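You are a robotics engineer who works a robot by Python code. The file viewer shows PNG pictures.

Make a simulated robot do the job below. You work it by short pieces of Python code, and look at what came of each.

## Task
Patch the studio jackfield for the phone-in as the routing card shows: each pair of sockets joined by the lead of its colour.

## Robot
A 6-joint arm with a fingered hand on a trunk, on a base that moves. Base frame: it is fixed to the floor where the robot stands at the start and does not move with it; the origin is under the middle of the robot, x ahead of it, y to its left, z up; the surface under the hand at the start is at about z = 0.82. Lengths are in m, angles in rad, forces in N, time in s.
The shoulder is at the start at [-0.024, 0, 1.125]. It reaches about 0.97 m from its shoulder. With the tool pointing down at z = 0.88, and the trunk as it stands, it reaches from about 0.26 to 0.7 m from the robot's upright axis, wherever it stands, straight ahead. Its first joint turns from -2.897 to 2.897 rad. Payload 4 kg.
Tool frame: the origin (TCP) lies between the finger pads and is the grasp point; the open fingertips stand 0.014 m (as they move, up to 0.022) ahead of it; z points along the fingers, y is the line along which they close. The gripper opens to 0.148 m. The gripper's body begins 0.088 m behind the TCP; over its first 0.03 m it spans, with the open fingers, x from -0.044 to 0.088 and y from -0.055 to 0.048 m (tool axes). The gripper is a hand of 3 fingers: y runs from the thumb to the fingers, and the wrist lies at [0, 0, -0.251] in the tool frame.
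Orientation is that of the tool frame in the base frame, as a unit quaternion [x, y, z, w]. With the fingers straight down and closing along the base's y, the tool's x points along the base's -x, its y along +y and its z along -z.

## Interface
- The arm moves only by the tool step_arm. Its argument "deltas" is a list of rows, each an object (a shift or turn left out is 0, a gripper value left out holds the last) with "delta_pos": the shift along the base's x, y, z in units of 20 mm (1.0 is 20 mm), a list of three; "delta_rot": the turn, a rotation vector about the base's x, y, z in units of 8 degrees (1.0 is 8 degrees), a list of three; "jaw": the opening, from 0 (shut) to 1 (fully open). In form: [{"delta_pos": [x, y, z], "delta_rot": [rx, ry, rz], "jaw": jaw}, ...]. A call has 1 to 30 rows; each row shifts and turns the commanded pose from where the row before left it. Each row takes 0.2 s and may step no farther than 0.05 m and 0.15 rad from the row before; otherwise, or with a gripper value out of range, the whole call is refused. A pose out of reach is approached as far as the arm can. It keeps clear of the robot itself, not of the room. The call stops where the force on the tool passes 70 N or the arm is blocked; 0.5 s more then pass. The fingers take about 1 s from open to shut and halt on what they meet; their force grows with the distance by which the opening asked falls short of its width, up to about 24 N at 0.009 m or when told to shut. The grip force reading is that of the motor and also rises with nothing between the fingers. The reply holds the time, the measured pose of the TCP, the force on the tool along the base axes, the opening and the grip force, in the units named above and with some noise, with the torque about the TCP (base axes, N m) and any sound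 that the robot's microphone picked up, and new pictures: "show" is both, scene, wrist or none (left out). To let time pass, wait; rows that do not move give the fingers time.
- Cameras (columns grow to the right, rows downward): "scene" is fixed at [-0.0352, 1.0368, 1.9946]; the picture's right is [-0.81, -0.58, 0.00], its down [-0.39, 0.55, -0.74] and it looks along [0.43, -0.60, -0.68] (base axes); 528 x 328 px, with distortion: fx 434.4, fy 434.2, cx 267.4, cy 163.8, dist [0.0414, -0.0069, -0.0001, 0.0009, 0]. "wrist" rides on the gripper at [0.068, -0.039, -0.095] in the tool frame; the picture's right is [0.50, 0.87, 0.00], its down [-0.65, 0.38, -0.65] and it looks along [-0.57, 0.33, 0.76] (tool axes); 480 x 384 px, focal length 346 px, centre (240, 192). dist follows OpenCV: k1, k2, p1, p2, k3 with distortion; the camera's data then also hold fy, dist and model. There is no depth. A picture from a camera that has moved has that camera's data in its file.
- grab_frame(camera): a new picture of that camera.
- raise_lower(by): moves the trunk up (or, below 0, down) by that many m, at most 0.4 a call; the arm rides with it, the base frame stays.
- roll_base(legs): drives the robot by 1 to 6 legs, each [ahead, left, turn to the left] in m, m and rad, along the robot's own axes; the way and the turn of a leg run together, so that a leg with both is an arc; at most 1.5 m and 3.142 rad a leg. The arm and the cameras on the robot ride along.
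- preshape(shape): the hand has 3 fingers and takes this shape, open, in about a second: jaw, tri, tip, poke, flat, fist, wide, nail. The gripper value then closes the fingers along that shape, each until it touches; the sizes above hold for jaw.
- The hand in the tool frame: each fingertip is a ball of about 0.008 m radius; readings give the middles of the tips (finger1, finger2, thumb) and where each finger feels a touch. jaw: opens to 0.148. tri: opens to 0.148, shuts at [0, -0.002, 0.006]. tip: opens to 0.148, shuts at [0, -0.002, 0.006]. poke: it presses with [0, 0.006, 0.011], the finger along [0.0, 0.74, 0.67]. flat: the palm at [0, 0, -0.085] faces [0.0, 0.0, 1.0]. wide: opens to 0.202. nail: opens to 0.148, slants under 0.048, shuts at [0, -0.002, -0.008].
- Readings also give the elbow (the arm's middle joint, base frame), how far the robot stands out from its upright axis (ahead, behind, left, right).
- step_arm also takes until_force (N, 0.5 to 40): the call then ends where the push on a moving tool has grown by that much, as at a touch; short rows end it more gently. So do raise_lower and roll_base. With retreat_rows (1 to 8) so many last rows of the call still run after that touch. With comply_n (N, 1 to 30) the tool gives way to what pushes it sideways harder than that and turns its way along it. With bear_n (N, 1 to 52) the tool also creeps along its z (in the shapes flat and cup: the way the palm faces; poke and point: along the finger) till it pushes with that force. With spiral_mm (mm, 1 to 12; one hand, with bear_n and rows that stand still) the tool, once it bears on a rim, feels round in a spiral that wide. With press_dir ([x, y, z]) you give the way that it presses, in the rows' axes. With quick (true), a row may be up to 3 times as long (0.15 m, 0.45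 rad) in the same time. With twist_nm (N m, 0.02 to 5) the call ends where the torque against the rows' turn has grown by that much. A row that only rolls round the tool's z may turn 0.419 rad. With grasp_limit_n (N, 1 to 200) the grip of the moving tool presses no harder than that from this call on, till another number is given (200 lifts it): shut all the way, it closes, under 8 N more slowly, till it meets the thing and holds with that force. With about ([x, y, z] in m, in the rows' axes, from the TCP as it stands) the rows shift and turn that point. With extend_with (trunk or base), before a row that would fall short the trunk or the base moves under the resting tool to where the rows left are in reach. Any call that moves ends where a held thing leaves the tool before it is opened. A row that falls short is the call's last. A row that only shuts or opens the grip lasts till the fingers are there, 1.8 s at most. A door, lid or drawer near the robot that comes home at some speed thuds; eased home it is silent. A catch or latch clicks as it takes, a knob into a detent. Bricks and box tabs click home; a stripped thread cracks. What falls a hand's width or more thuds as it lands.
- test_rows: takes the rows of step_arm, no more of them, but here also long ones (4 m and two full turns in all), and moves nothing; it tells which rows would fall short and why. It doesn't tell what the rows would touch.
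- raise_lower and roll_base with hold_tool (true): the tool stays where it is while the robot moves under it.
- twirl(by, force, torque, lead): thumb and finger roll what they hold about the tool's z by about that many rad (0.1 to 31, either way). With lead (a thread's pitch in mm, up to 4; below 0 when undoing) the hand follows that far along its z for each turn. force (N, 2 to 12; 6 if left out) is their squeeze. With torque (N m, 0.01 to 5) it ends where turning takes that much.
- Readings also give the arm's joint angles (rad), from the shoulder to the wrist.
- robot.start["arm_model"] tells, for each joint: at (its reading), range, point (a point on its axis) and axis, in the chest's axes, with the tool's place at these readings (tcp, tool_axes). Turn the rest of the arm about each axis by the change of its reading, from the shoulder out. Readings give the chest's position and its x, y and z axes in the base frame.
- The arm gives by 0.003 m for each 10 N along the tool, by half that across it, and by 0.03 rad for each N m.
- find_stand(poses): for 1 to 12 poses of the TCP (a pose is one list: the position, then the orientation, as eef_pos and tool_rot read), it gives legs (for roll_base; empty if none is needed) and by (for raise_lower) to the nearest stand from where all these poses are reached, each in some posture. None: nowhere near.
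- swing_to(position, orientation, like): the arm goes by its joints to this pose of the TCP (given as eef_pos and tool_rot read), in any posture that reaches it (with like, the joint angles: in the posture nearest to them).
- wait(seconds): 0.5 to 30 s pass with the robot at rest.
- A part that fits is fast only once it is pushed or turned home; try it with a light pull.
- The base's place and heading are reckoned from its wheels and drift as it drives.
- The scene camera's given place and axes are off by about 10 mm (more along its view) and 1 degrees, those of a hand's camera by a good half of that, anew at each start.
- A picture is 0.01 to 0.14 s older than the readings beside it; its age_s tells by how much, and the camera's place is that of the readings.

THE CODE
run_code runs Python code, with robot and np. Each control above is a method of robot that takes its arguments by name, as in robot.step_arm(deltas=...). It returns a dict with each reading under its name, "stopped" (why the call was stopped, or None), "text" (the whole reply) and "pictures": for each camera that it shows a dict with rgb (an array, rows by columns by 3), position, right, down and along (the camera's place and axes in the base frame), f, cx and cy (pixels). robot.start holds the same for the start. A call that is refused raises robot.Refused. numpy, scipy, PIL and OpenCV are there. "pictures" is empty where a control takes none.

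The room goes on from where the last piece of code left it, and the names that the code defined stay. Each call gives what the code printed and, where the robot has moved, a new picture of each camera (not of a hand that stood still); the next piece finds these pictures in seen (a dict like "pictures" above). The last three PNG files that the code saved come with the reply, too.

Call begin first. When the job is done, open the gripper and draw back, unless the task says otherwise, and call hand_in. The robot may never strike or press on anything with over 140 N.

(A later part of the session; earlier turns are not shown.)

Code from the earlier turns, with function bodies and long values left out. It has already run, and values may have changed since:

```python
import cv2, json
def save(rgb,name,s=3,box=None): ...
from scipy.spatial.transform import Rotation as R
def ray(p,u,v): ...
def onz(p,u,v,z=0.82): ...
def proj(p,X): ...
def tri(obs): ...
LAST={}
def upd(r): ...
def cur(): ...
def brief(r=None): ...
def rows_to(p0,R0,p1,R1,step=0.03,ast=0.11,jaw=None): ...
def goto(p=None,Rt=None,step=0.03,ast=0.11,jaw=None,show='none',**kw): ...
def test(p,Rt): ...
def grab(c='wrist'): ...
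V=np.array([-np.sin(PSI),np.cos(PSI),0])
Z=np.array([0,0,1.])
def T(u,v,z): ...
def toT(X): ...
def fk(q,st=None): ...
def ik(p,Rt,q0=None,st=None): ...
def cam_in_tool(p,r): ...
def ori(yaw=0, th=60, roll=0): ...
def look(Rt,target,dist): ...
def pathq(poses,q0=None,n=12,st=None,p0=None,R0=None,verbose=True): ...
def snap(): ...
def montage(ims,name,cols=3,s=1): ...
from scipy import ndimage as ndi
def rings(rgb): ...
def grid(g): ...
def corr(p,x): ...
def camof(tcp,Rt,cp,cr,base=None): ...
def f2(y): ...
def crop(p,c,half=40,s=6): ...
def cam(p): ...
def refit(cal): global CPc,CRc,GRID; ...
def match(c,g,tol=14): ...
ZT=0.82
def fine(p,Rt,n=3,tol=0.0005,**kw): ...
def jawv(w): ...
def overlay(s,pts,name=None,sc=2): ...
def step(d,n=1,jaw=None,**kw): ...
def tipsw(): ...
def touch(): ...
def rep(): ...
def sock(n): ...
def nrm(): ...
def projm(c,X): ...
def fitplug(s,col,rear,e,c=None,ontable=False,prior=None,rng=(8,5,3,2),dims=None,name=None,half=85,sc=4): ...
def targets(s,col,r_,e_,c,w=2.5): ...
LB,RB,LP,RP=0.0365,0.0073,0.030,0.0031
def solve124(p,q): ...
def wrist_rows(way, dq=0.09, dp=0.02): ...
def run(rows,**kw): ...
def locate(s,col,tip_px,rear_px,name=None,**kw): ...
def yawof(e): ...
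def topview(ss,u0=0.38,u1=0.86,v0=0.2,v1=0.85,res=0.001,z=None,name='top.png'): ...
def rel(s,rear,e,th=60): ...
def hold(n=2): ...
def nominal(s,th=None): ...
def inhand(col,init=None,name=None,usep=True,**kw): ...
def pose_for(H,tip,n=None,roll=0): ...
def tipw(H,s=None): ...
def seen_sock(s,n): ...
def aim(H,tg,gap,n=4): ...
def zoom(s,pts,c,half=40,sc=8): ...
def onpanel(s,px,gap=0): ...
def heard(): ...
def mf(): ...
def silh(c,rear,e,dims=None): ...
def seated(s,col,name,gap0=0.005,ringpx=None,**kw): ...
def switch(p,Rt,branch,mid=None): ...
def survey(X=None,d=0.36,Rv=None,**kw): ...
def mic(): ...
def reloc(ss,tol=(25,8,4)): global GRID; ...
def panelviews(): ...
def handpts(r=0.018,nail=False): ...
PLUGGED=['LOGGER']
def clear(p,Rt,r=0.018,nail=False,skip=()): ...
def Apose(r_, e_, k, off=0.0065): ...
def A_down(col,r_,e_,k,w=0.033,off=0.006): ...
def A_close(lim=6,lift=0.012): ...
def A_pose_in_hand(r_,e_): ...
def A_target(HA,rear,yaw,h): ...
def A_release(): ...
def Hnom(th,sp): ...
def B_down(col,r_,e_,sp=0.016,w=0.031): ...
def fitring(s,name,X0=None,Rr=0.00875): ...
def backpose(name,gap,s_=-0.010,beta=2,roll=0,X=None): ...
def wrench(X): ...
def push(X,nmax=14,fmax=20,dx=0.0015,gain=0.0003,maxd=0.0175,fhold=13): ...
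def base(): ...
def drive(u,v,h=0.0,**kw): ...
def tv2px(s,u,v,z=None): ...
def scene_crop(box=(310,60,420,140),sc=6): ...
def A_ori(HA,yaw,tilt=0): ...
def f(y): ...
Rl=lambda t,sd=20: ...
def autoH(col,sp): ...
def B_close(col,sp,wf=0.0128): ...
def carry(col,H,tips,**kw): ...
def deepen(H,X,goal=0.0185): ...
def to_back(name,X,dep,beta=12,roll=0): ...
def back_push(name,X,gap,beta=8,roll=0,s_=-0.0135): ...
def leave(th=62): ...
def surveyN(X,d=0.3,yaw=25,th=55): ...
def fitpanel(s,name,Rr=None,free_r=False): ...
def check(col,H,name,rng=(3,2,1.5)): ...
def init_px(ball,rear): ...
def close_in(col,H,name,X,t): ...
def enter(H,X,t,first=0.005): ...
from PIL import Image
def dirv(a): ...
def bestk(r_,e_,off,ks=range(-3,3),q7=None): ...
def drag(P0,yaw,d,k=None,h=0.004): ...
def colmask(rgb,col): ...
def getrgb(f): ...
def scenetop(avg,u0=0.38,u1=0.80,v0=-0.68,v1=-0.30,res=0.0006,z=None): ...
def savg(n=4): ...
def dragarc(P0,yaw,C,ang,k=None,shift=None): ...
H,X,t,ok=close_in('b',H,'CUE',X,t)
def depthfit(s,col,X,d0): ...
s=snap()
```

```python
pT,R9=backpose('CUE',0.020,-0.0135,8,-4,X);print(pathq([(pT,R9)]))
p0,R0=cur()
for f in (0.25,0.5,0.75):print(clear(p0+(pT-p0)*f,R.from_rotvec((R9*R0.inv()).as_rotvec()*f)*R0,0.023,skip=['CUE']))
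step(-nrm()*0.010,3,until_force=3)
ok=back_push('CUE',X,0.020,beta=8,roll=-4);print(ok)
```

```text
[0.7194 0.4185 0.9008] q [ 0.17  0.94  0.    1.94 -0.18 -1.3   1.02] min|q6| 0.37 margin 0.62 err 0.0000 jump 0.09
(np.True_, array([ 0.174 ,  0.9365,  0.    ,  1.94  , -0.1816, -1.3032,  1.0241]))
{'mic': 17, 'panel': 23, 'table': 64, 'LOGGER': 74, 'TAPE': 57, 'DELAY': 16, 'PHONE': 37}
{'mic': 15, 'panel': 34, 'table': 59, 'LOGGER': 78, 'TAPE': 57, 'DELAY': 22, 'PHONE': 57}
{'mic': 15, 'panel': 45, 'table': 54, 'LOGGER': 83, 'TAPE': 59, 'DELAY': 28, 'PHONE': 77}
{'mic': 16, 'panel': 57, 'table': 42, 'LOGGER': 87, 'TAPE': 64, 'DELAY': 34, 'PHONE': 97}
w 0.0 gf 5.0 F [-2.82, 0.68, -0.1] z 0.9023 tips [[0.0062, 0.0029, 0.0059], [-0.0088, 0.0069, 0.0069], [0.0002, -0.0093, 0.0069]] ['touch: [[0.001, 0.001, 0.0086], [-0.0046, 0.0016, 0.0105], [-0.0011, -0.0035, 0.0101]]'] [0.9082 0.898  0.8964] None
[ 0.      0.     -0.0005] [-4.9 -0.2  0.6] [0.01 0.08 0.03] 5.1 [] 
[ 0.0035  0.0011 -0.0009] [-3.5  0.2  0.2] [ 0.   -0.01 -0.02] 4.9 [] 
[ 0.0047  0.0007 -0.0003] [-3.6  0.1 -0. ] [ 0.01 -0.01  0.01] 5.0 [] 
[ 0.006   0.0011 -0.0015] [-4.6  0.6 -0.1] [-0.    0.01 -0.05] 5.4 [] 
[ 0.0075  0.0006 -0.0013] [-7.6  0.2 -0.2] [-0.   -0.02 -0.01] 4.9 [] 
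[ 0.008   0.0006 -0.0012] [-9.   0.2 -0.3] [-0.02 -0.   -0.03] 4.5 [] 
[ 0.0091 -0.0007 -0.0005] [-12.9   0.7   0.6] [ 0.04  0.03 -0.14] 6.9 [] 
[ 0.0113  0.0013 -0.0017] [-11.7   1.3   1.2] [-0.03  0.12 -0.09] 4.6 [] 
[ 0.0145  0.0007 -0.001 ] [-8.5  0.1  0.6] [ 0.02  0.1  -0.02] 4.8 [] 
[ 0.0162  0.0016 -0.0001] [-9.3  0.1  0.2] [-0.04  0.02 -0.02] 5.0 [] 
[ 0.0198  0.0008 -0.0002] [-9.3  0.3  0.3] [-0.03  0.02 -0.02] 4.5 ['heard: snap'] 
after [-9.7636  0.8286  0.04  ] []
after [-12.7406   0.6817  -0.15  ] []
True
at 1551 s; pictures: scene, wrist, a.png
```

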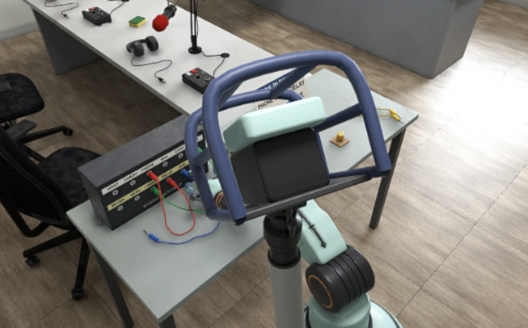

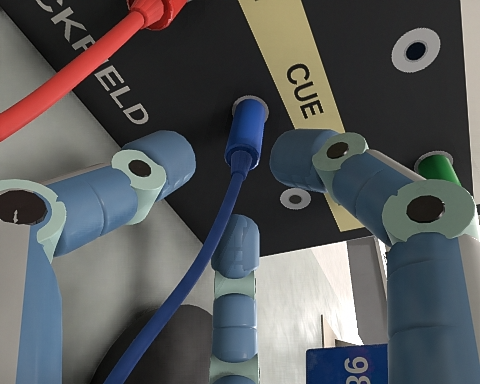

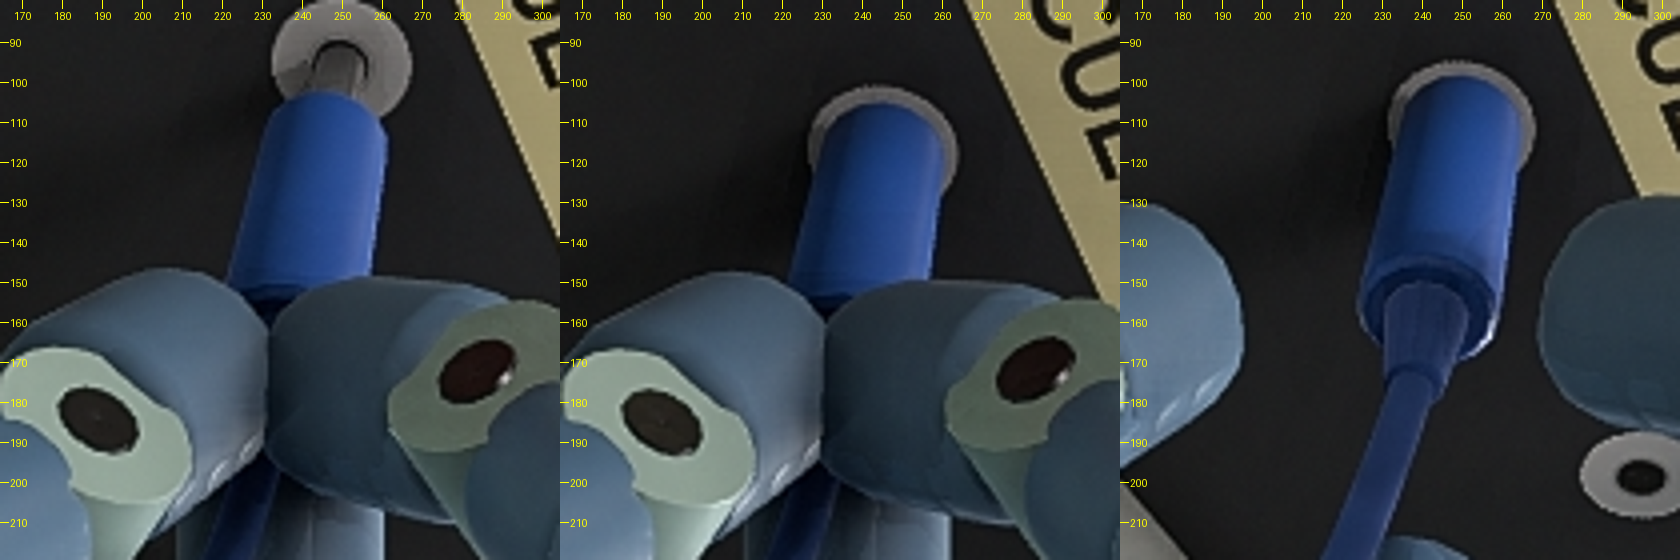

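```python
PLUGGED.append('CUE')
p0,R0=cur()
WP=[(p0+Z*0.03-nrm()*0.012+V*0.006,R0),(p0+Z*0.07-nrm()*0.05+V*0.025,ori(0,70)),(T(0.60,0.52,1.0),ori(0,62))]
pa,Ra=p0,R0
for pb,Rb in WP:
    print([clear(pa+(pb-pa)*f,R.from_rotvec((Rb*Ra.inv()).as_rotvec()*f)*Ra,0.024)['mic'] for f in (0.25,0.5,0.75,1)]);pa,Ra=pb,Rb
ok,_=pathq(WP);assert ok
for w in WP:goto(*w,step=0.008,ast=0.06,until_force=4);print(LAST['stopped'])
s=surveyN(T(0.63,0.62,ZT),0.3)
topview([s],0.45,0.82,0.40,0.80,0.0006);
```

```text
[18, 17, 17, 18]
[24, 29, 35, 44]
[70, 96, 122, 149]
[0.7214 0.4264 0.9302] q [ 0.16  0.86  0.    1.98 -0.18 -1.27  1.03] min|q6| 1.27 margin 0.59 err 0.0000 jump 0.01
[0.6834 0.4449 0.9702] q [ 0.12  0.59  0.    2.16 -0.14 -0.96  1.1 ] min|q6| 0.96 margin 0.41 err 0.0000 jump 0.03
[0.6  0.52 1.  ] q [-0.08  0.34  0.    2.4   0.1  -0.82  1.01] min|q6| 0.82 margin 0.16 err 0.0000 jump 0.03
None
None
None
[0.5195 0.6815 0.96  ] q [-0.34  0.36  0.    2.49 -0.08 -0.79  1.01] min|q6| 0.79 margin 0.07 err 0.0000 jump 0.02
at 1563 s; pictures: scene, wrist, top.png
```

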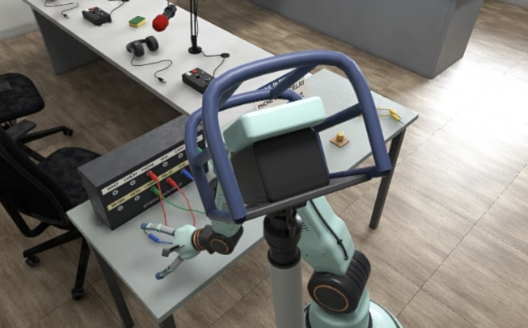

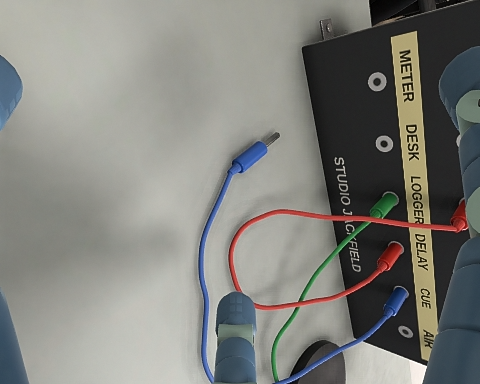

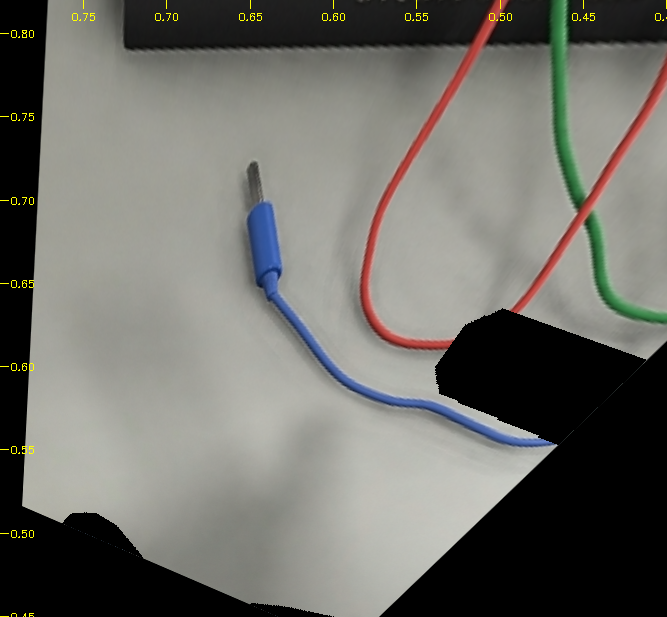

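```python
r1,e1,info=locate(s,'b',(280,133),(238,166))
def cordpts(s,col):
    c=cam(s);m=colmask(s['rgb'],col);m=ndi.binary_erosion(m,iterations=1);yy,xx=np.nonzero(m)
    return np.array([onz(c,x,y,ZT+0.002) for x,y in zip(xx[::2],yy[::2])])
CP=cordpts(s,'b');CP=CP[((CP-r1)@e1<-0.012)&(np.linalg.norm(CP-r1,axis=1)<0.15)]
def linkclear(th,sp,r=0.0235):
    Rg=ori(yawof(e1),th);Hp=handpts(r,False);Xh=Rg.apply(Hp[:,:3]);low=(Xh[:,2]-Hp[:,3]).min()
    p=r1+e1*sp;p[2]=ZT-low;Xh=Xh+p
    d=np.linalg.norm(Xh[:,None]-CP[None],axis=2)-Hp[:,3:4]-0.002
    return round(d.min()*1000,1),round(p[2],4)
for th in (56,54,52):
    for sp in (0.014,0.016,0.019):print(th,sp,linkclear(th,sp),linkclear(th,sp,0.015))
for ro in (10,0,-10,-20):
    w=pose_for(H,sock('VAN')+nrm()*0.018,n=nrm(),roll=ro);print(ro,clear(*w,r=0.016),ik(*w)[0].round(2))
```

```text
rear [0.6502 0.6404 0.8273] yaw 8.8 len 0.0695 61 0.12
56 0.014 (np.float64(13.7), np.float64(0.8421)) (np.float64(9.3), np.float64(0.8386))
56 0.016 (np.float64(14.7), np.float64(0.8421)) (np.float64(10.1), np.float64(0.8386))
56 0.019 (np.float64(15.9), np.float64(0.8421)) (np.float64(11.5), np.float64(0.8386))
54 0.014 (np.float64(13.7), np.float64(0.842)) (np.float64(9.7), np.float64(0.8386))
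54 0.016 (np.float64(14.7), np.float64(0.842)) (np.float64(10.5), np.float64(0.8386))
54 0.019 (np.float64(16.2), np.float64(0.842)) (np.float64(11.8), np.float64(0.8386))
52 0.014 (np.float64(13.7), np.float64(0.842)) (np.float64(9.9), np.float64(0.8386))
52 0.016 (np.float64(14.8), np.float64(0.842)) (np.float64(10.9), np.float64(0.8386))
52 0.019 (np.float64(16.4), np.float64(0.842)) (np.float64(12.2), np.float64(0.8386))
10 {'mic': 71, 'panel': 6, 'table': 146, 'LOGGER': 77, 'TAPE': 70, 'DELAY': 59, 'PHONE': 22, 'CUE': 66} [ 0.1   0.58  0.    1.68 -1.39 -0.25  2.49]
0 {'mic': 85, 'panel': 6, 'table': 149, 'LOGGER': 72, 'TAPE': 74, 'DELAY': 61, 'PHONE': 18, 'CUE': 71} [ 0.04  0.56  0.    1.69 -1.06 -0.09  2.07]
-10 {'mic': 90, 'panel': 6, 'table': 147, 'LOGGER': 67, 'TAPE': 80, 'DELAY': 60, 'PHONE': 14, 'CUE': 76} [-0.02  0.56  0.    1.69  1.07 -0.11 -0.14]
-20 {'mic': 95, 'panel': 6, 'table': 143, 'LOGGER': 63, 'TAPE': 86, 'DELAY': 57, 'PHONE': 12, 'CUE': 80} [-0.08  0.58  0.    1.69 -1.84  0.27  2.68]
at 1563 s; pictures: none, as the robot has not moved
```

```python
TH=56
step(Z*0,1,jaw=jawv(0.04))
r_,e_=B_down('b',r1,e1,0.0145)
print(tipsw()[:,2])
if tipsw()[1:,2].max()<0.8315:
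    H=B_close('b',0.0145)
```

```text
[0.6491 0.6401 0.8273] 8.903735553977201 51 0.35
w 0.031 gf 0.0 F [-0.1, -0.3, 2.8] z 0.8421 tips [[0.02, 0.0123, 0.0068], [-0.0191, 0.0114, 0.006], [0.0002, -0.0227, 0.0056]] ['touch: [-, -, [-0.0054, -0.0236, 0.0144]]'] [0.8577 0.8298 0.8296] stopped in row 9: the force on the tool changed by as much as was asked; the commanded pose now lies on the row's line, as far along as the tool got
[0.8578 0.8299 0.8297]
w 0.0183 gf 2.7 F [-0.17, 1.83, 9.48] z 0.836 tips [[0.0097, 0.0066, 0.003], [-0.0123, 0.0098, 0.0053], [-0.0003, -0.0131, 0.0036]] ['touch: [-, [-0.0138, 0.0068, 0.006], [-0.0036, -0.0102, 0.0109]]'] [0.8441 0.8283 0.8283] None
w 0.0165 gf 4.9 F [-0.07, 0.05, -0.07] z 0.8479 tips [[0.0081, 0.005, 0.0037], [-0.0132, 0.0088, 0.0046], [0.0003, -0.014, 0.0043]] ['touch: [-, [-0.0105, 0.0024, 0.0052], [-0.0029, -0.009, 0.0054]]'] [0.8537 0.8396 0.8398] None
tips(s,lat,up) [[18.0, 1.1, 16.6], [9.5, -13.1, 2.2], [10.8, 13.4, 2.2]] pitch -2.8 yaw 2.9 tip [ 0.0559  0.0022 -0.0131] n 38 0.38 gf 5.1 w 0.0165
at 1587 s; pictures: scene, wrist, a.png
```

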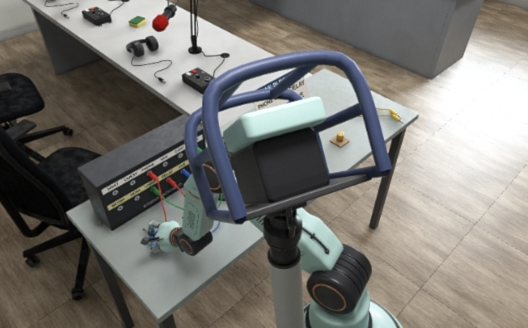

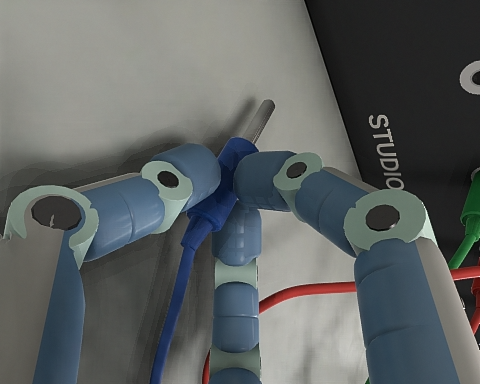

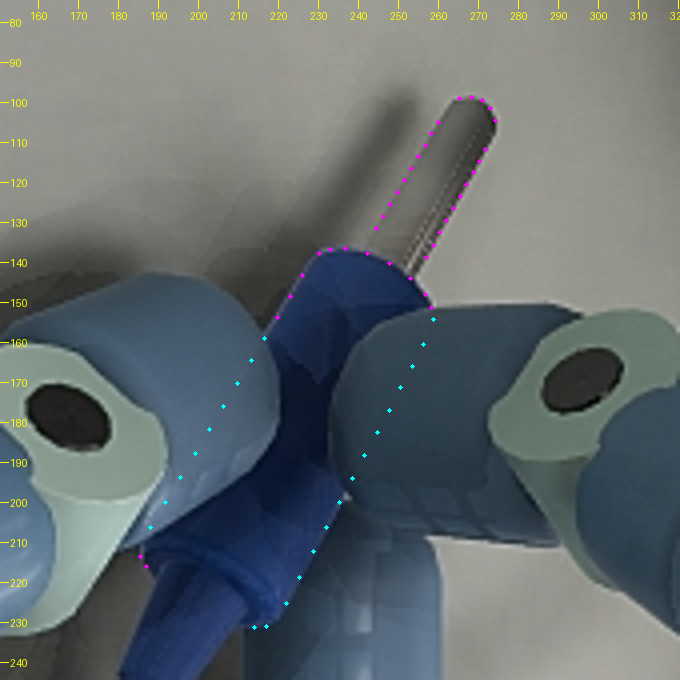

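```python
va=sock('VAN');print(toT(va))
tips=[(T(0.70,0.635,0.88),5,0),(T(0.66,0.60,0.96),0,0),(T(0.66,0.50,1.00),0,5),(T(0.70,0.475,0.99),0,10)]
ok,_=pathq([pose_for(H,tp,n=R.from_euler('z',yw,degrees=True).apply(nrm()),roll=ro) for tp,yw,ro in tips+[(va,0,10)]]);print(ok)
if ok:H=carry('b',H,tips)
Image.fromarray(scene_crop((70,140,250,320),4)).save('b.png')
for ro in (15,10,5,0):
    w=pose_for(H,va+nrm()*0.018,n=nrm(),roll=ro);print(ro,clear(*w,r=0.016));pathq([w])
```

```text
[0.7934 0.4833 0.9763]
[0.6436 0.6303 0.8903] q [-0.31  0.7   0.    2.13  0.35 -0.86  0.89] min|q6| 0.79 margin 0.43 err 0.0000 jump 0.02
[0.6034 0.6002 0.9703] q [-0.33  0.44  0.    2.31  0.5  -0.8   0.82] min|q6| 0.80 margin 0.26 err 0.0000 jump 0.02
[0.6035 0.4993 1.0104] q [-0.01  0.29  0.    2.37  0.02 -0.68  1.1 ] min|q6| 0.68 margin 0.19 err 0.0000 jump 0.05
[0.6435 0.4734 1.0003] q [ 0.09  0.37  0.    2.24 -0.2  -0.64  1.32] min|q6| 0.64 margin 0.20 err 0.0000 jump 0.02
[0.7368 0.4817 0.9867] q [ 0.05  0.55  0.    1.92 -0.19 -0.49  1.34] min|q6| 0.49 margin 0.35 err 0.0000 jump 0.03
True
{'mic': 213, 'panel': 125, 'table': 50, 'LOGGER': 104, 'TAPE': 268, 'DELAY': 148, 'PHONE': 117, 'CUE': 199}
tips(s,lat,up) [[18.3, 3.3, 18.3], [9.3, -13.3, 1.8], [10.2, 13.9, 1.8]] pitch -3.1 yaw 2.1 tip [ 0.0563  0.0009 -0.0134] n 38 0.24 gf 3.9 w 0.0161
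{'mic': 224, 'panel': 166, 'table': 130, 'LOGGER': 140, 'TAPE': 253, 'DELAY': 168, 'PHONE': 121, 'CUE': 211}
tips(s,lat,up) [[17.9, 1.4, 16.7], [10.5, -12.9, 2.5], [11.2, 13.7, 2.5]] pitch -2.3 yaw 4.7 tip [ 0.0567  0.0027 -0.0131] n 36 0.51 gf 3.7 w 0.0156
{'mic': 143, 'panel': 168, 'table': 171, 'LOGGER': 157, 'TAPE': 180, 'DELAY': 156, 'PHONE': 126, 'CUE': 170}
tips(s,lat,up) [[16.8, 1.3, 17.5], [10.6, -13.2, 1.8], [10.4, 13.3, 1.8]] pitch -4.6 yaw 4.2 tip [ 0.0567  0.0022 -0.0148] n 35 0.88 gf 3.2 w 0.0153
{'mic': 102, 'panel': 129, 'table': 157, 'LOGGER': 129, 'TAPE': 133, 'DELAY': 118, 'PHONE': 98, 'CUE': 125}
tips(s,lat,up) [[19.0, 1.2, 16.8], [11.2, -13.3, 1.6], [11.9, 13.2, 1.6]] pitch -0.8 yaw 6.1 tip [ 0.0557  0.0045 -0.0109] n 27 0.29 gf 3.4 w 0.0153
15 {'mic': 82, 'panel': 15, 'table': 143, 'LOGGER': 72, 'TAPE': 81, 'DELAY': 57, 'PHONE': 16, 'CUE': 65}
[0.7554 0.4823 0.9865] q [ 0.04  0.57  0.    1.83 -0.17 -0.38  1.4 ] min|q6| 0.38 margin 0.34 err 0.0000 jump 0.04
10 {'mic': 88, 'panel': 15, 'table': 145, 'LOGGER': 69, 'TAPE': 82, 'DELAY': 59, 'PHONE': 14, 'CUE': 67}
[0.7554 0.4832 0.9865] q [ 0.02  0.57  0.    1.84  0.02 -0.38  1.16] min|q6| 0.38 margin 0.34 err 0.0000 jump 0.04
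5 {'mic': 92, 'panel': 15, 'table': 147, 'LOGGER': 66, 'TAPE': 83, 'DELAY': 60, 'PHONE': 12, 'CUE': 69}
[0.7554 0.4841 0.9864] q [-0.01  0.57  0.    1.84  0.21 -0.39  0.93] min|q6| 0.39 margin 0.34 err 0.0000 jump 0.04
0 {'mic': 92, 'panel': 15, 'table': 145, 'LOGGER': 64, 'TAPE': 84, 'DELAY': 59, 'PHONE': 11, 'CUE': 71}
[0.7554 0.485  0.9862] q [-0.04  0.58  0.    1.84  0.37 -0.42  0.71] min|q6| 0.42 margin 0.34 err 0.0000 jump 0.06
at 1607 s; pictures: scene, wrist, b.png
```

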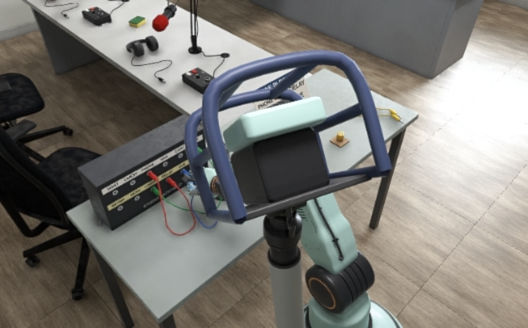

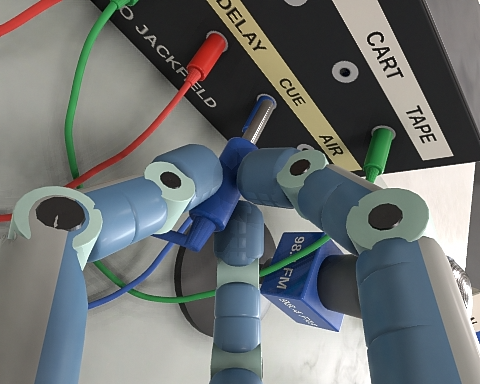

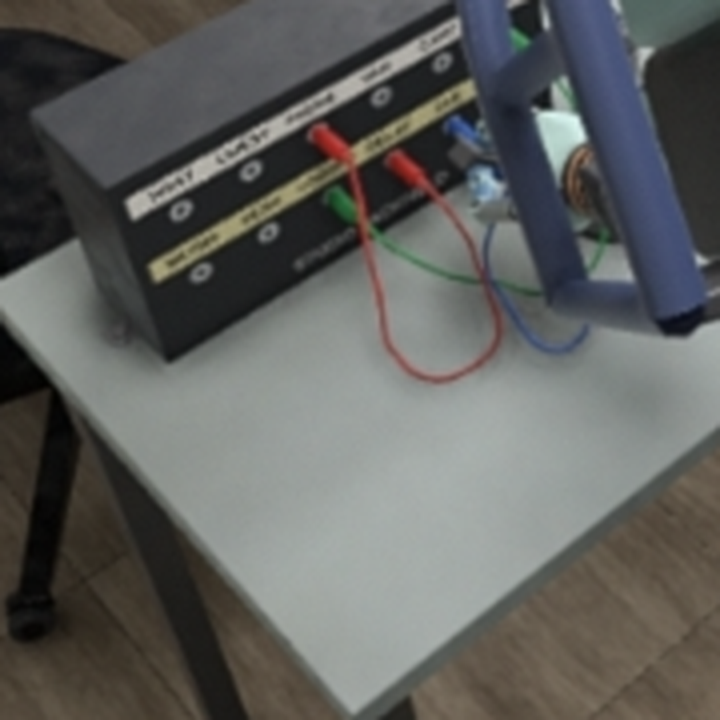

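```python
H=carry('b',H,[(va-nrm()*0.045+Z*0.003,0,12),(va-nrm()*0.010,0,12)],until_force=4)
H,X,t,s=check('b',H,'VAN')
```

```text
{'mic': 93, 'panel': 78, 'table': 147, 'LOGGER': 90, 'TAPE': 108, 'DELAY': 77, 'PHONE': 53, 'CUE': 90}
tips(s,lat,up) [[18.0, -0.5, 15.6], [12.1, -15.0, -0.1], [11.4, 11.5, -0.1]] pitch -5.1 yaw 3.0 tip [ 0.0555  0.0026 -0.0133] n 38 0.51 gf 3.5 w 0.0153
{'mic': 84, 'panel': 45, 'table': 140, 'LOGGER': 74, 'TAPE': 90, 'DELAY': 58, 'PHONE': 29, 'CUE': 68}
tips(s,lat,up) [[17.4, 0.8, 17.3], [11.0, -13.7, 1.8], [10.5, 12.8, 1.8]] pitch -3.4 yaw 3.4 tip [ 0.0565  0.0018 -0.0135] n 37 0.56 gf 3.3 w 0.0153
tips(s,lat,up) [[17.4, 0.8, 17.1], [11.1, -13.7, 1.5], [10.6, 12.8, 1.5]] pitch -3.6 yaw 3.5 tip [ 0.0564  0.0019 -0.0135] n 37 0.42 gf 3.2 w 0.0153
ring [ 0.0003  0.0007 -0.0019] 83 0.08 tip-ring [-0.0085  0.0007 -0.    ] dir [-0.0004  0.0045  0.0245] F [-0.1604 -0.3718  0.18  ]
at 1614 s; pictures: scene, wrist, a.png
```

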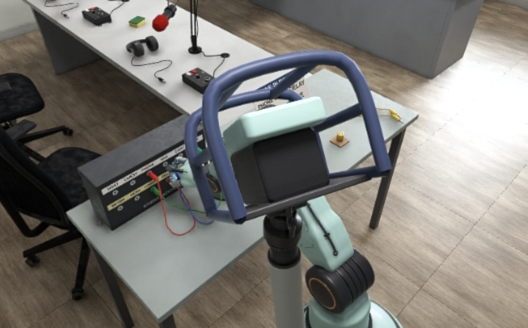

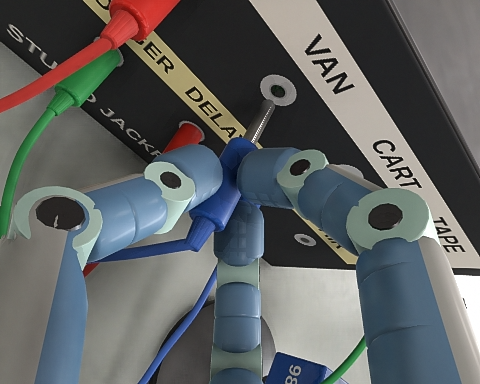

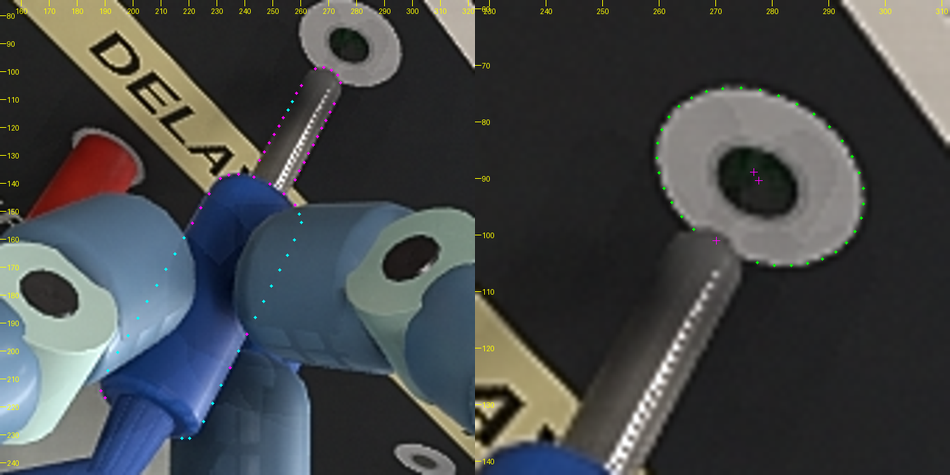

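```python
H,X,t,ok=close_in('b',H,'VAN',X,t);print(ok)
if ok:
    dep=enter(H,X,t);print(dep)
    s=snap();dep=depthfit(s,'b',X,max(dep,0.008));print(clear(*cur(),0.016))
```

```text
tips(s,lat,up) [[17.7, 0.6, 16.6], [11.4, -14.0, 1.1], [10.9, 12.6, 1.1]] pitch -3.7 yaw 3.5 tip [ 0.0561  0.0021 -0.0132] n 39 0.19 gf 3.9 w 0.0153
ring [ 0.0001  0.001  -0.0005] 73 0.08 tip-ring [-0.0039 -0.0009  0.0002] dir [-0.0003  0.0053  0.0225] F [-0.2821 -0.3721 -0.53  ]
True
depth [ 0.0039 -0.0001  0.0009] [0.1656 0.2206 0.16  ] gf 3.3 
depth [ 0.0122 -0.0016 -0.0008] [-2.0322  0.9859  0.34  ] gf 6.2 
depth [ 0.016  -0.002  -0.0001] [-3.2669  0.1288  0.32  ] gf 6.4 
depth [ 0.0213 -0.001  -0.0007] [-5.552   0.1492  0.13  ] gf 8.0 
0.02133365271017535
init 0.0153 depth 0.0189 25 0.62
init 0.0183 depth 0.0184 25 0.66
init 0.0213 depth 0.0188 26 0.77
{'mic': 77, 'panel': 14, 'table': 139, 'LOGGER': 68, 'TAPE': 77, 'DELAY': 55, 'PHONE': 15, 'CUE': 60}
at 1628 s; pictures: scene, wrist, b.png, a.png
```

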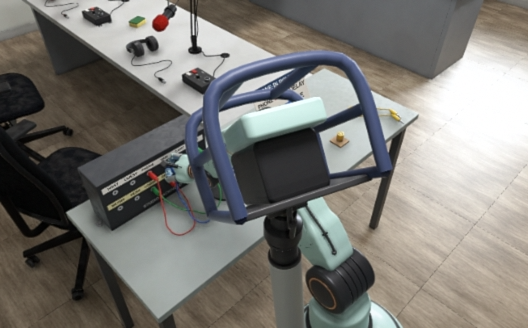

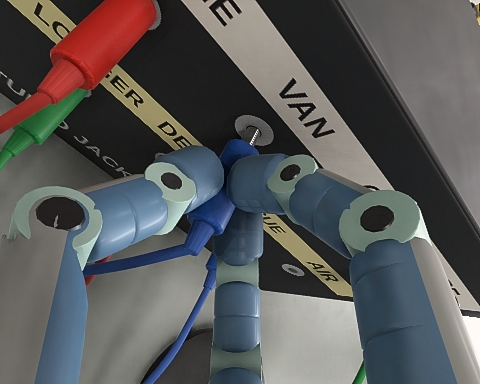

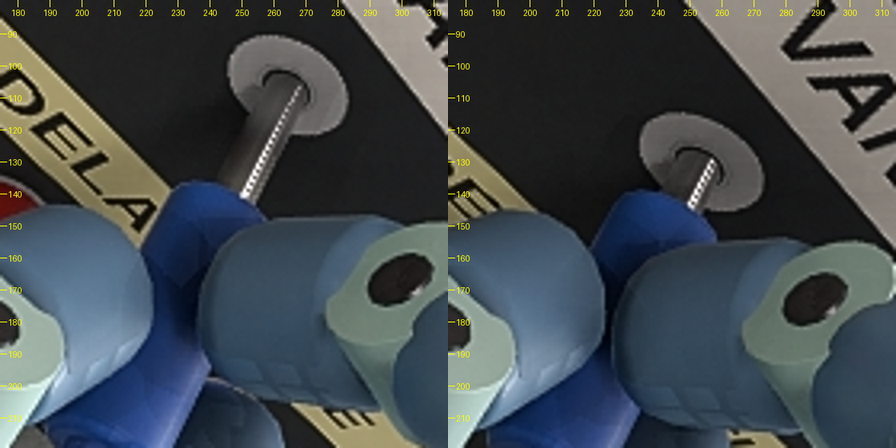

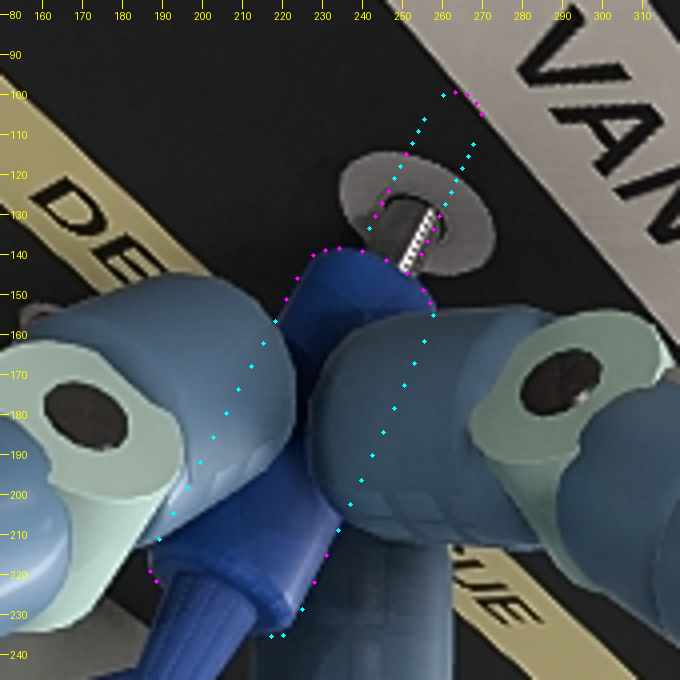

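```python
step(-nrm()*0.001,1);step(Z*0,1,jaw=jawv(0.02),grasp_limit_n=200);step(Z*0,1,jaw=jawv(0.03));hold();rep()
step(-nrm()*0.018+Z*0.001,5,until_force=3);hold();rep()
s=snap();dep=depthfit(s,'b',X,0.020);gap=0.030-dep;print(gap)
pT,R9=backpose('VAN',gap,-0.0135,8,5,X);print(pathq([(pT,R9)]))
p0,R0=cur()
for f in (0.25,0.5,0.75,1):print(clear(p0+(pT-p0)*f,R.from_rotvec((R9*R0.inv()).as_rotvec()*f)*R0,0.023))
```

```text
w 0.0298 gf 0.1 F [-0.03, -0.09, -0.01] z 0.9847 tips [[0.0193, 0.0107, 0.0058], [-0.0189, 0.0115, 0.0056], [-0.0004, -0.0227, 0.0053]] [] [1.0008 0.9694 0.9756] None
w 0.0298 gf 0.0 F [0.47, 0.28, -0.07] z 0.9846 tips [[0.0193, 0.0107, 0.0058], [-0.0189, 0.0115, 0.0056], [-0.0004, -0.0227, 0.0053]] [] [1.0007 0.9693 0.9755] None
init 0.014 depth 0.0167 47 0.67
init 0.017 depth 0.0178 50 0.73
init 0.02 depth 0.0175 48 0.57
0.012234880113797527
[0.7253 0.4833 0.9767] q [ 0.04  0.74  0.    2.03 -0.07 -1.19  1.16] min|q6| 0.61 margin 0.53 err 0.0000 jump 0.05
(np.True_, array([ 0.0415,  0.7351,  0.    ,  2.0309, -0.0695, -1.1895,  1.1579]))
{'mic': 82, 'panel': 34, 'table': 133, 'LOGGER': 64, 'TAPE': 82, 'DELAY': 52, 'PHONE': 19, 'CUE': 57}
{'mic': 81, 'panel': 39, 'table': 130, 'LOGGER': 61, 'TAPE': 83, 'DELAY': 51, 'PHONE': 21, 'CUE': 55}
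{'mic': 80, 'panel': 44, 'table': 126, 'LOGGER': 58, 'TAPE': 84, 'DELAY': 50, 'PHONE': 23, 'CUE': 54}
{'mic': 80, 'panel': 50, 'table': 118, 'LOGGER': 55, 'TAPE': 86, 'DELAY': 49, 'PHONE': 25, 'CUE': 53}
at 1633 s; pictures: scene, wrist, a.png
```

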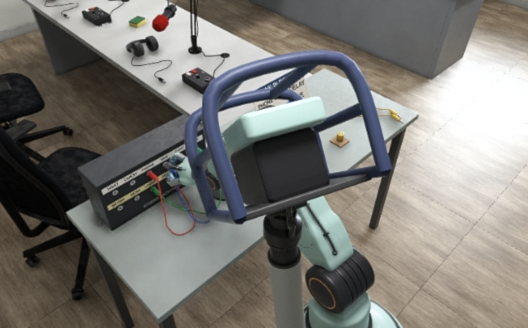

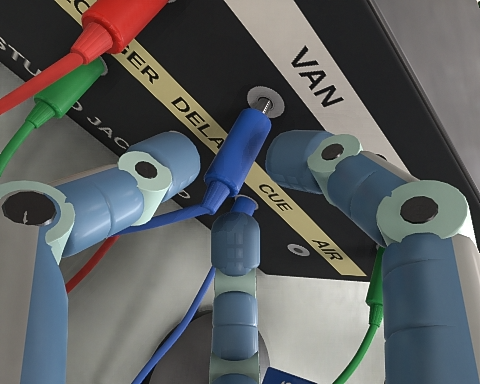

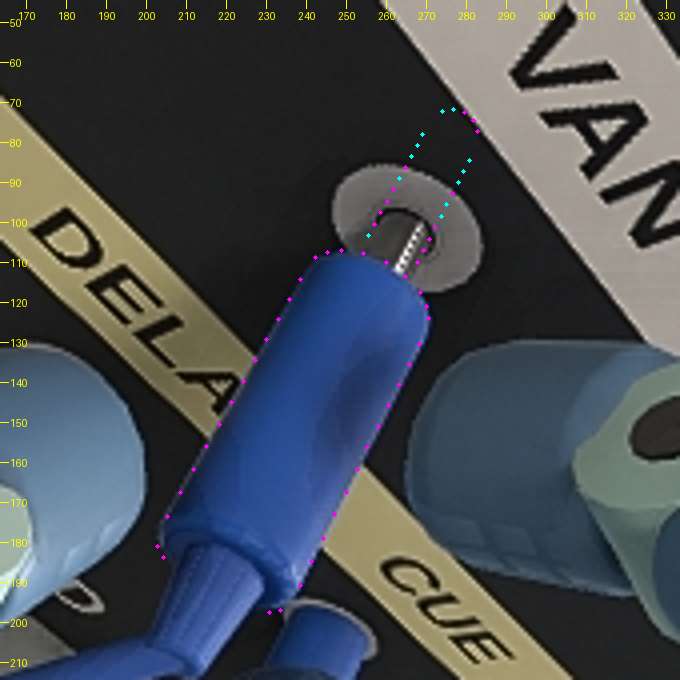

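```python
ok=back_push('VAN',X,gap,beta=8,roll=5);print(ok)
```

```text
{'mic': 80, 'panel': 50, 'table': 118, 'LOGGER': 56, 'TAPE': 86, 'DELAY': 49, 'PHONE': 26, 'CUE': 53}
w 0.0001 gf 5.1 F [-2.57, 0.89, -0.64] z 0.9787 tips [[0.0044, 0.0034, 0.0059], [-0.0075, 0.0049, 0.0069], [-0.0003, -0.0067, 0.0068]] ['touch: [[0.0004, 0.0009, 0.009], [-0.0054, 0.002, 0.0111], [-0.0006, -0.0014, 0.0104]]'] [0.9833 0.9731 0.9747] None
[ 0.0006 -0.0002  0.0001] [-6.8  0.5 -0.2] [-0.01 -0.   -0.05] 5.2 [] 
[-0.0001 -0.     -0.0027] [-7.7  0.4  0.1] [ 0.03  0.01 -0.06] 4.6 [] 
[ 0.0005 -0.0004 -0.0027] [-10.1   0.4   0.6] [-0.01  0.11 -0.09] 5.3 [] 
[ 0.0048  0.0001 -0.0005] [-9.6  0.2 -0.2] [-0.01 -0.02 -0.08] 5.2 [] 
[ 0.0063  0.0012 -0.0009] [-9.2 -0.2 -0.2] [ 0.01 -0.03  0.01] 4.4 [] 
[ 0.0091  0.0012 -0.0014] [-9.   0.  -0.1] [-0.  -0.  -0.1] 4.8 [] 
[ 0.0092  0.0004 -0.0032] [-9.8 -0.1  0.4] [ 0.02  0.05 -0.03] 4.9 [] 
[ 0.0117  0.0004 -0.0002] [-10.5  -0.    0.6] [-0.04  0.04  0.01] 5.2 ['heard: snap'] 
after [-12.1754  -0.0242   0.94  ] []
True
at 1652 s; pictures: scene, wrist, a.png
```

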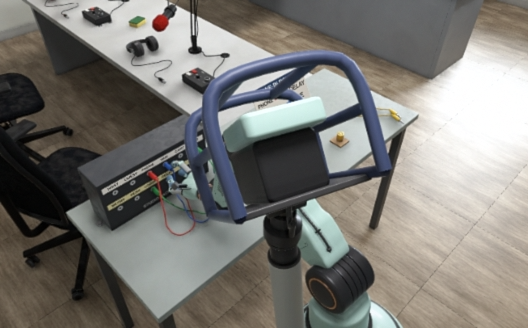

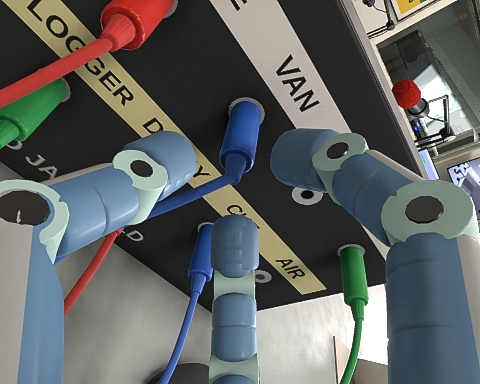

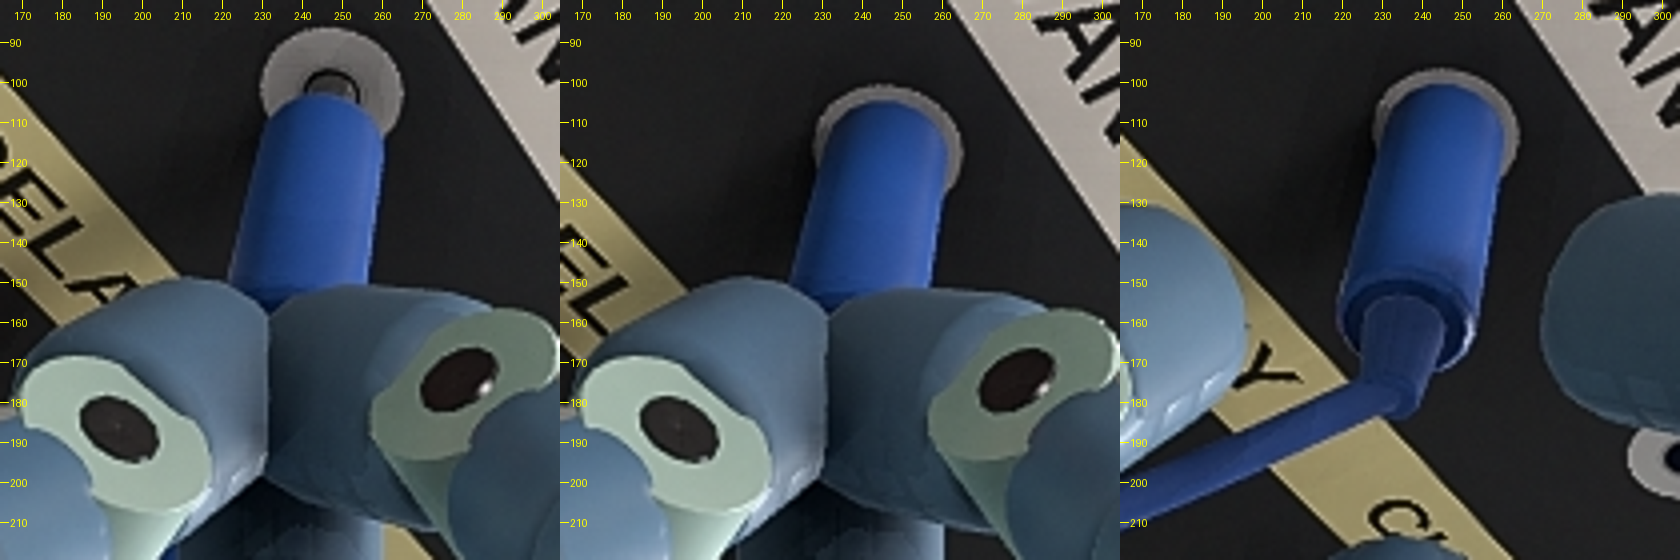

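```python
PLUGGED.append('VAN')
step(-nrm()*0.015+Z*0.005,4,until_force=4);leave();print(LAST['stopped'],toT(cur()[0]),LAST['joint angles'])
goto(T(0.62,0.50,1.08),ori(0,62),step=0.015,until_force=5)
switch(T(0.55,0.50,1.08),ori(0,5,-90),1)
step(Z*0,1,jaw=1.0);hold(2);s=snap();Image.fromarray(cv2.resize(s['rgb'][::-1,::-1],None,fx=2,fy=2)).save('w.png')
print(toT(cur()[0]))
```

```text
None [0.6855 0.4844 1.0527] [0.028, 0.332, 0.0, 2.124, -0.052, -0.534, 1.08]
switch to [-0.01  0.21  0.    1.74 -0.    0.97 -0.51] 18 every row is in reach
[-0.002, 0.202, 0.0, 1.751, 0.005, 0.96, -0.522]
[0.5505 0.4967 1.0798]
at 1667 s; pictures: scene, wrist, w.png
```

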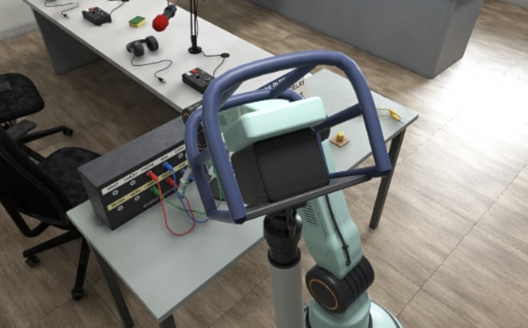

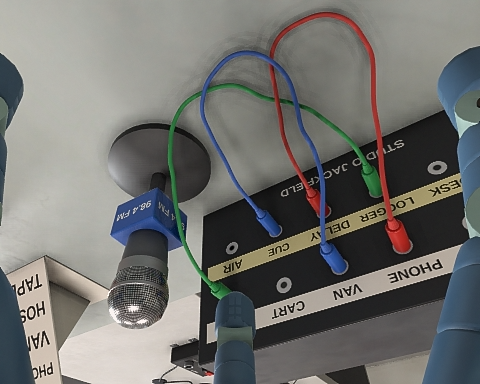

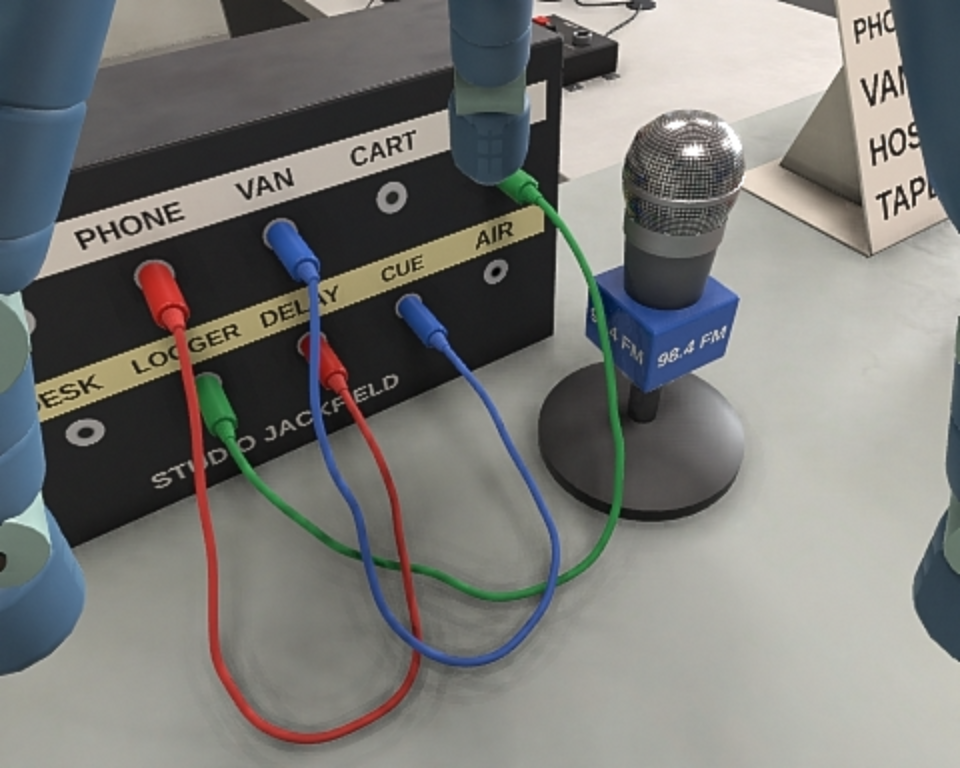

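```python
goto(T(0.52,0.495,1.13),ori(0,0,-90),jaw=0.4)
drive(0.04,0.04);drive(0.04,-0.43)
s=survey(T(0.55,-0.50,ZT),0.33,ori(0,0,-90))
Image.fromarray(cv2.resize(s['rgb'],None,fx=2,fy=2,interpolation=cv2.INTER_CUBIC)).save('w.png')
topview([s],0.38,0.76,-0.68,-0.32,0.0005);
```

```text
base (array([0.0408, 0.0419]), -0.0040000000000000036) None []
base (array([ 0.0382, -0.4362]), -0.0020000000000000018) None []
Traceback (most recent call last):
  File "code169", line 4, in <module>
    s=survey(T(0.55,-0.50,ZT),0.33,ori(0,0,-90))
  File "code59", line 6, in survey
    goto(np.r_[p0[:2],max(p0[2],p[2])],None);goto(p,Rv,jaw=1.0);hold(4);return snap()
                      ~~~^^^^^^^^^^^^
ValueError: The truth value of an array with more than one element is ambiguous. Use a.any() or a.all()
at 1678 s; pictures: scene, wrist
```

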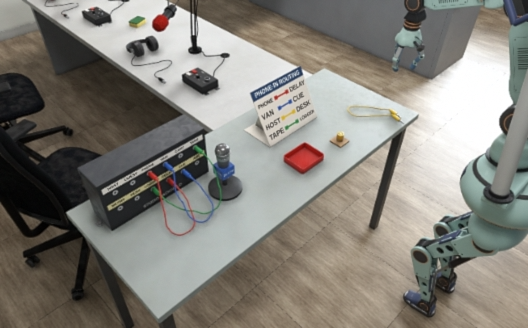

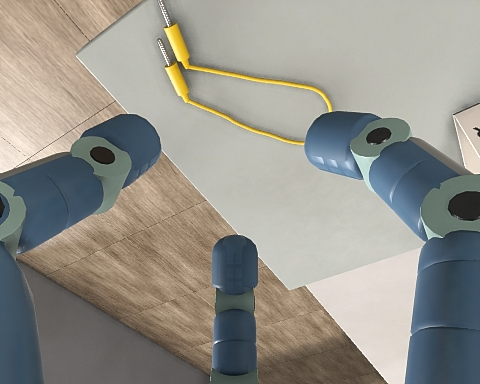

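```python
CP=np.array([0.068,-0.039,-0.095])
s=survey(T(0.55,-0.50,ZT),0.33,ori(0,0,-90))
Image.fromarray(cv2.resize(s['rgb'],None,fx=2,fy=2,interpolation=cv2.INTER_CUBIC)).save('w.png')
topview([s],0.38,0.76,-0.68,-0.32,0.0005);
```

```text
at 1681 s; pictures: scene, wrist, w.png, top.png
```

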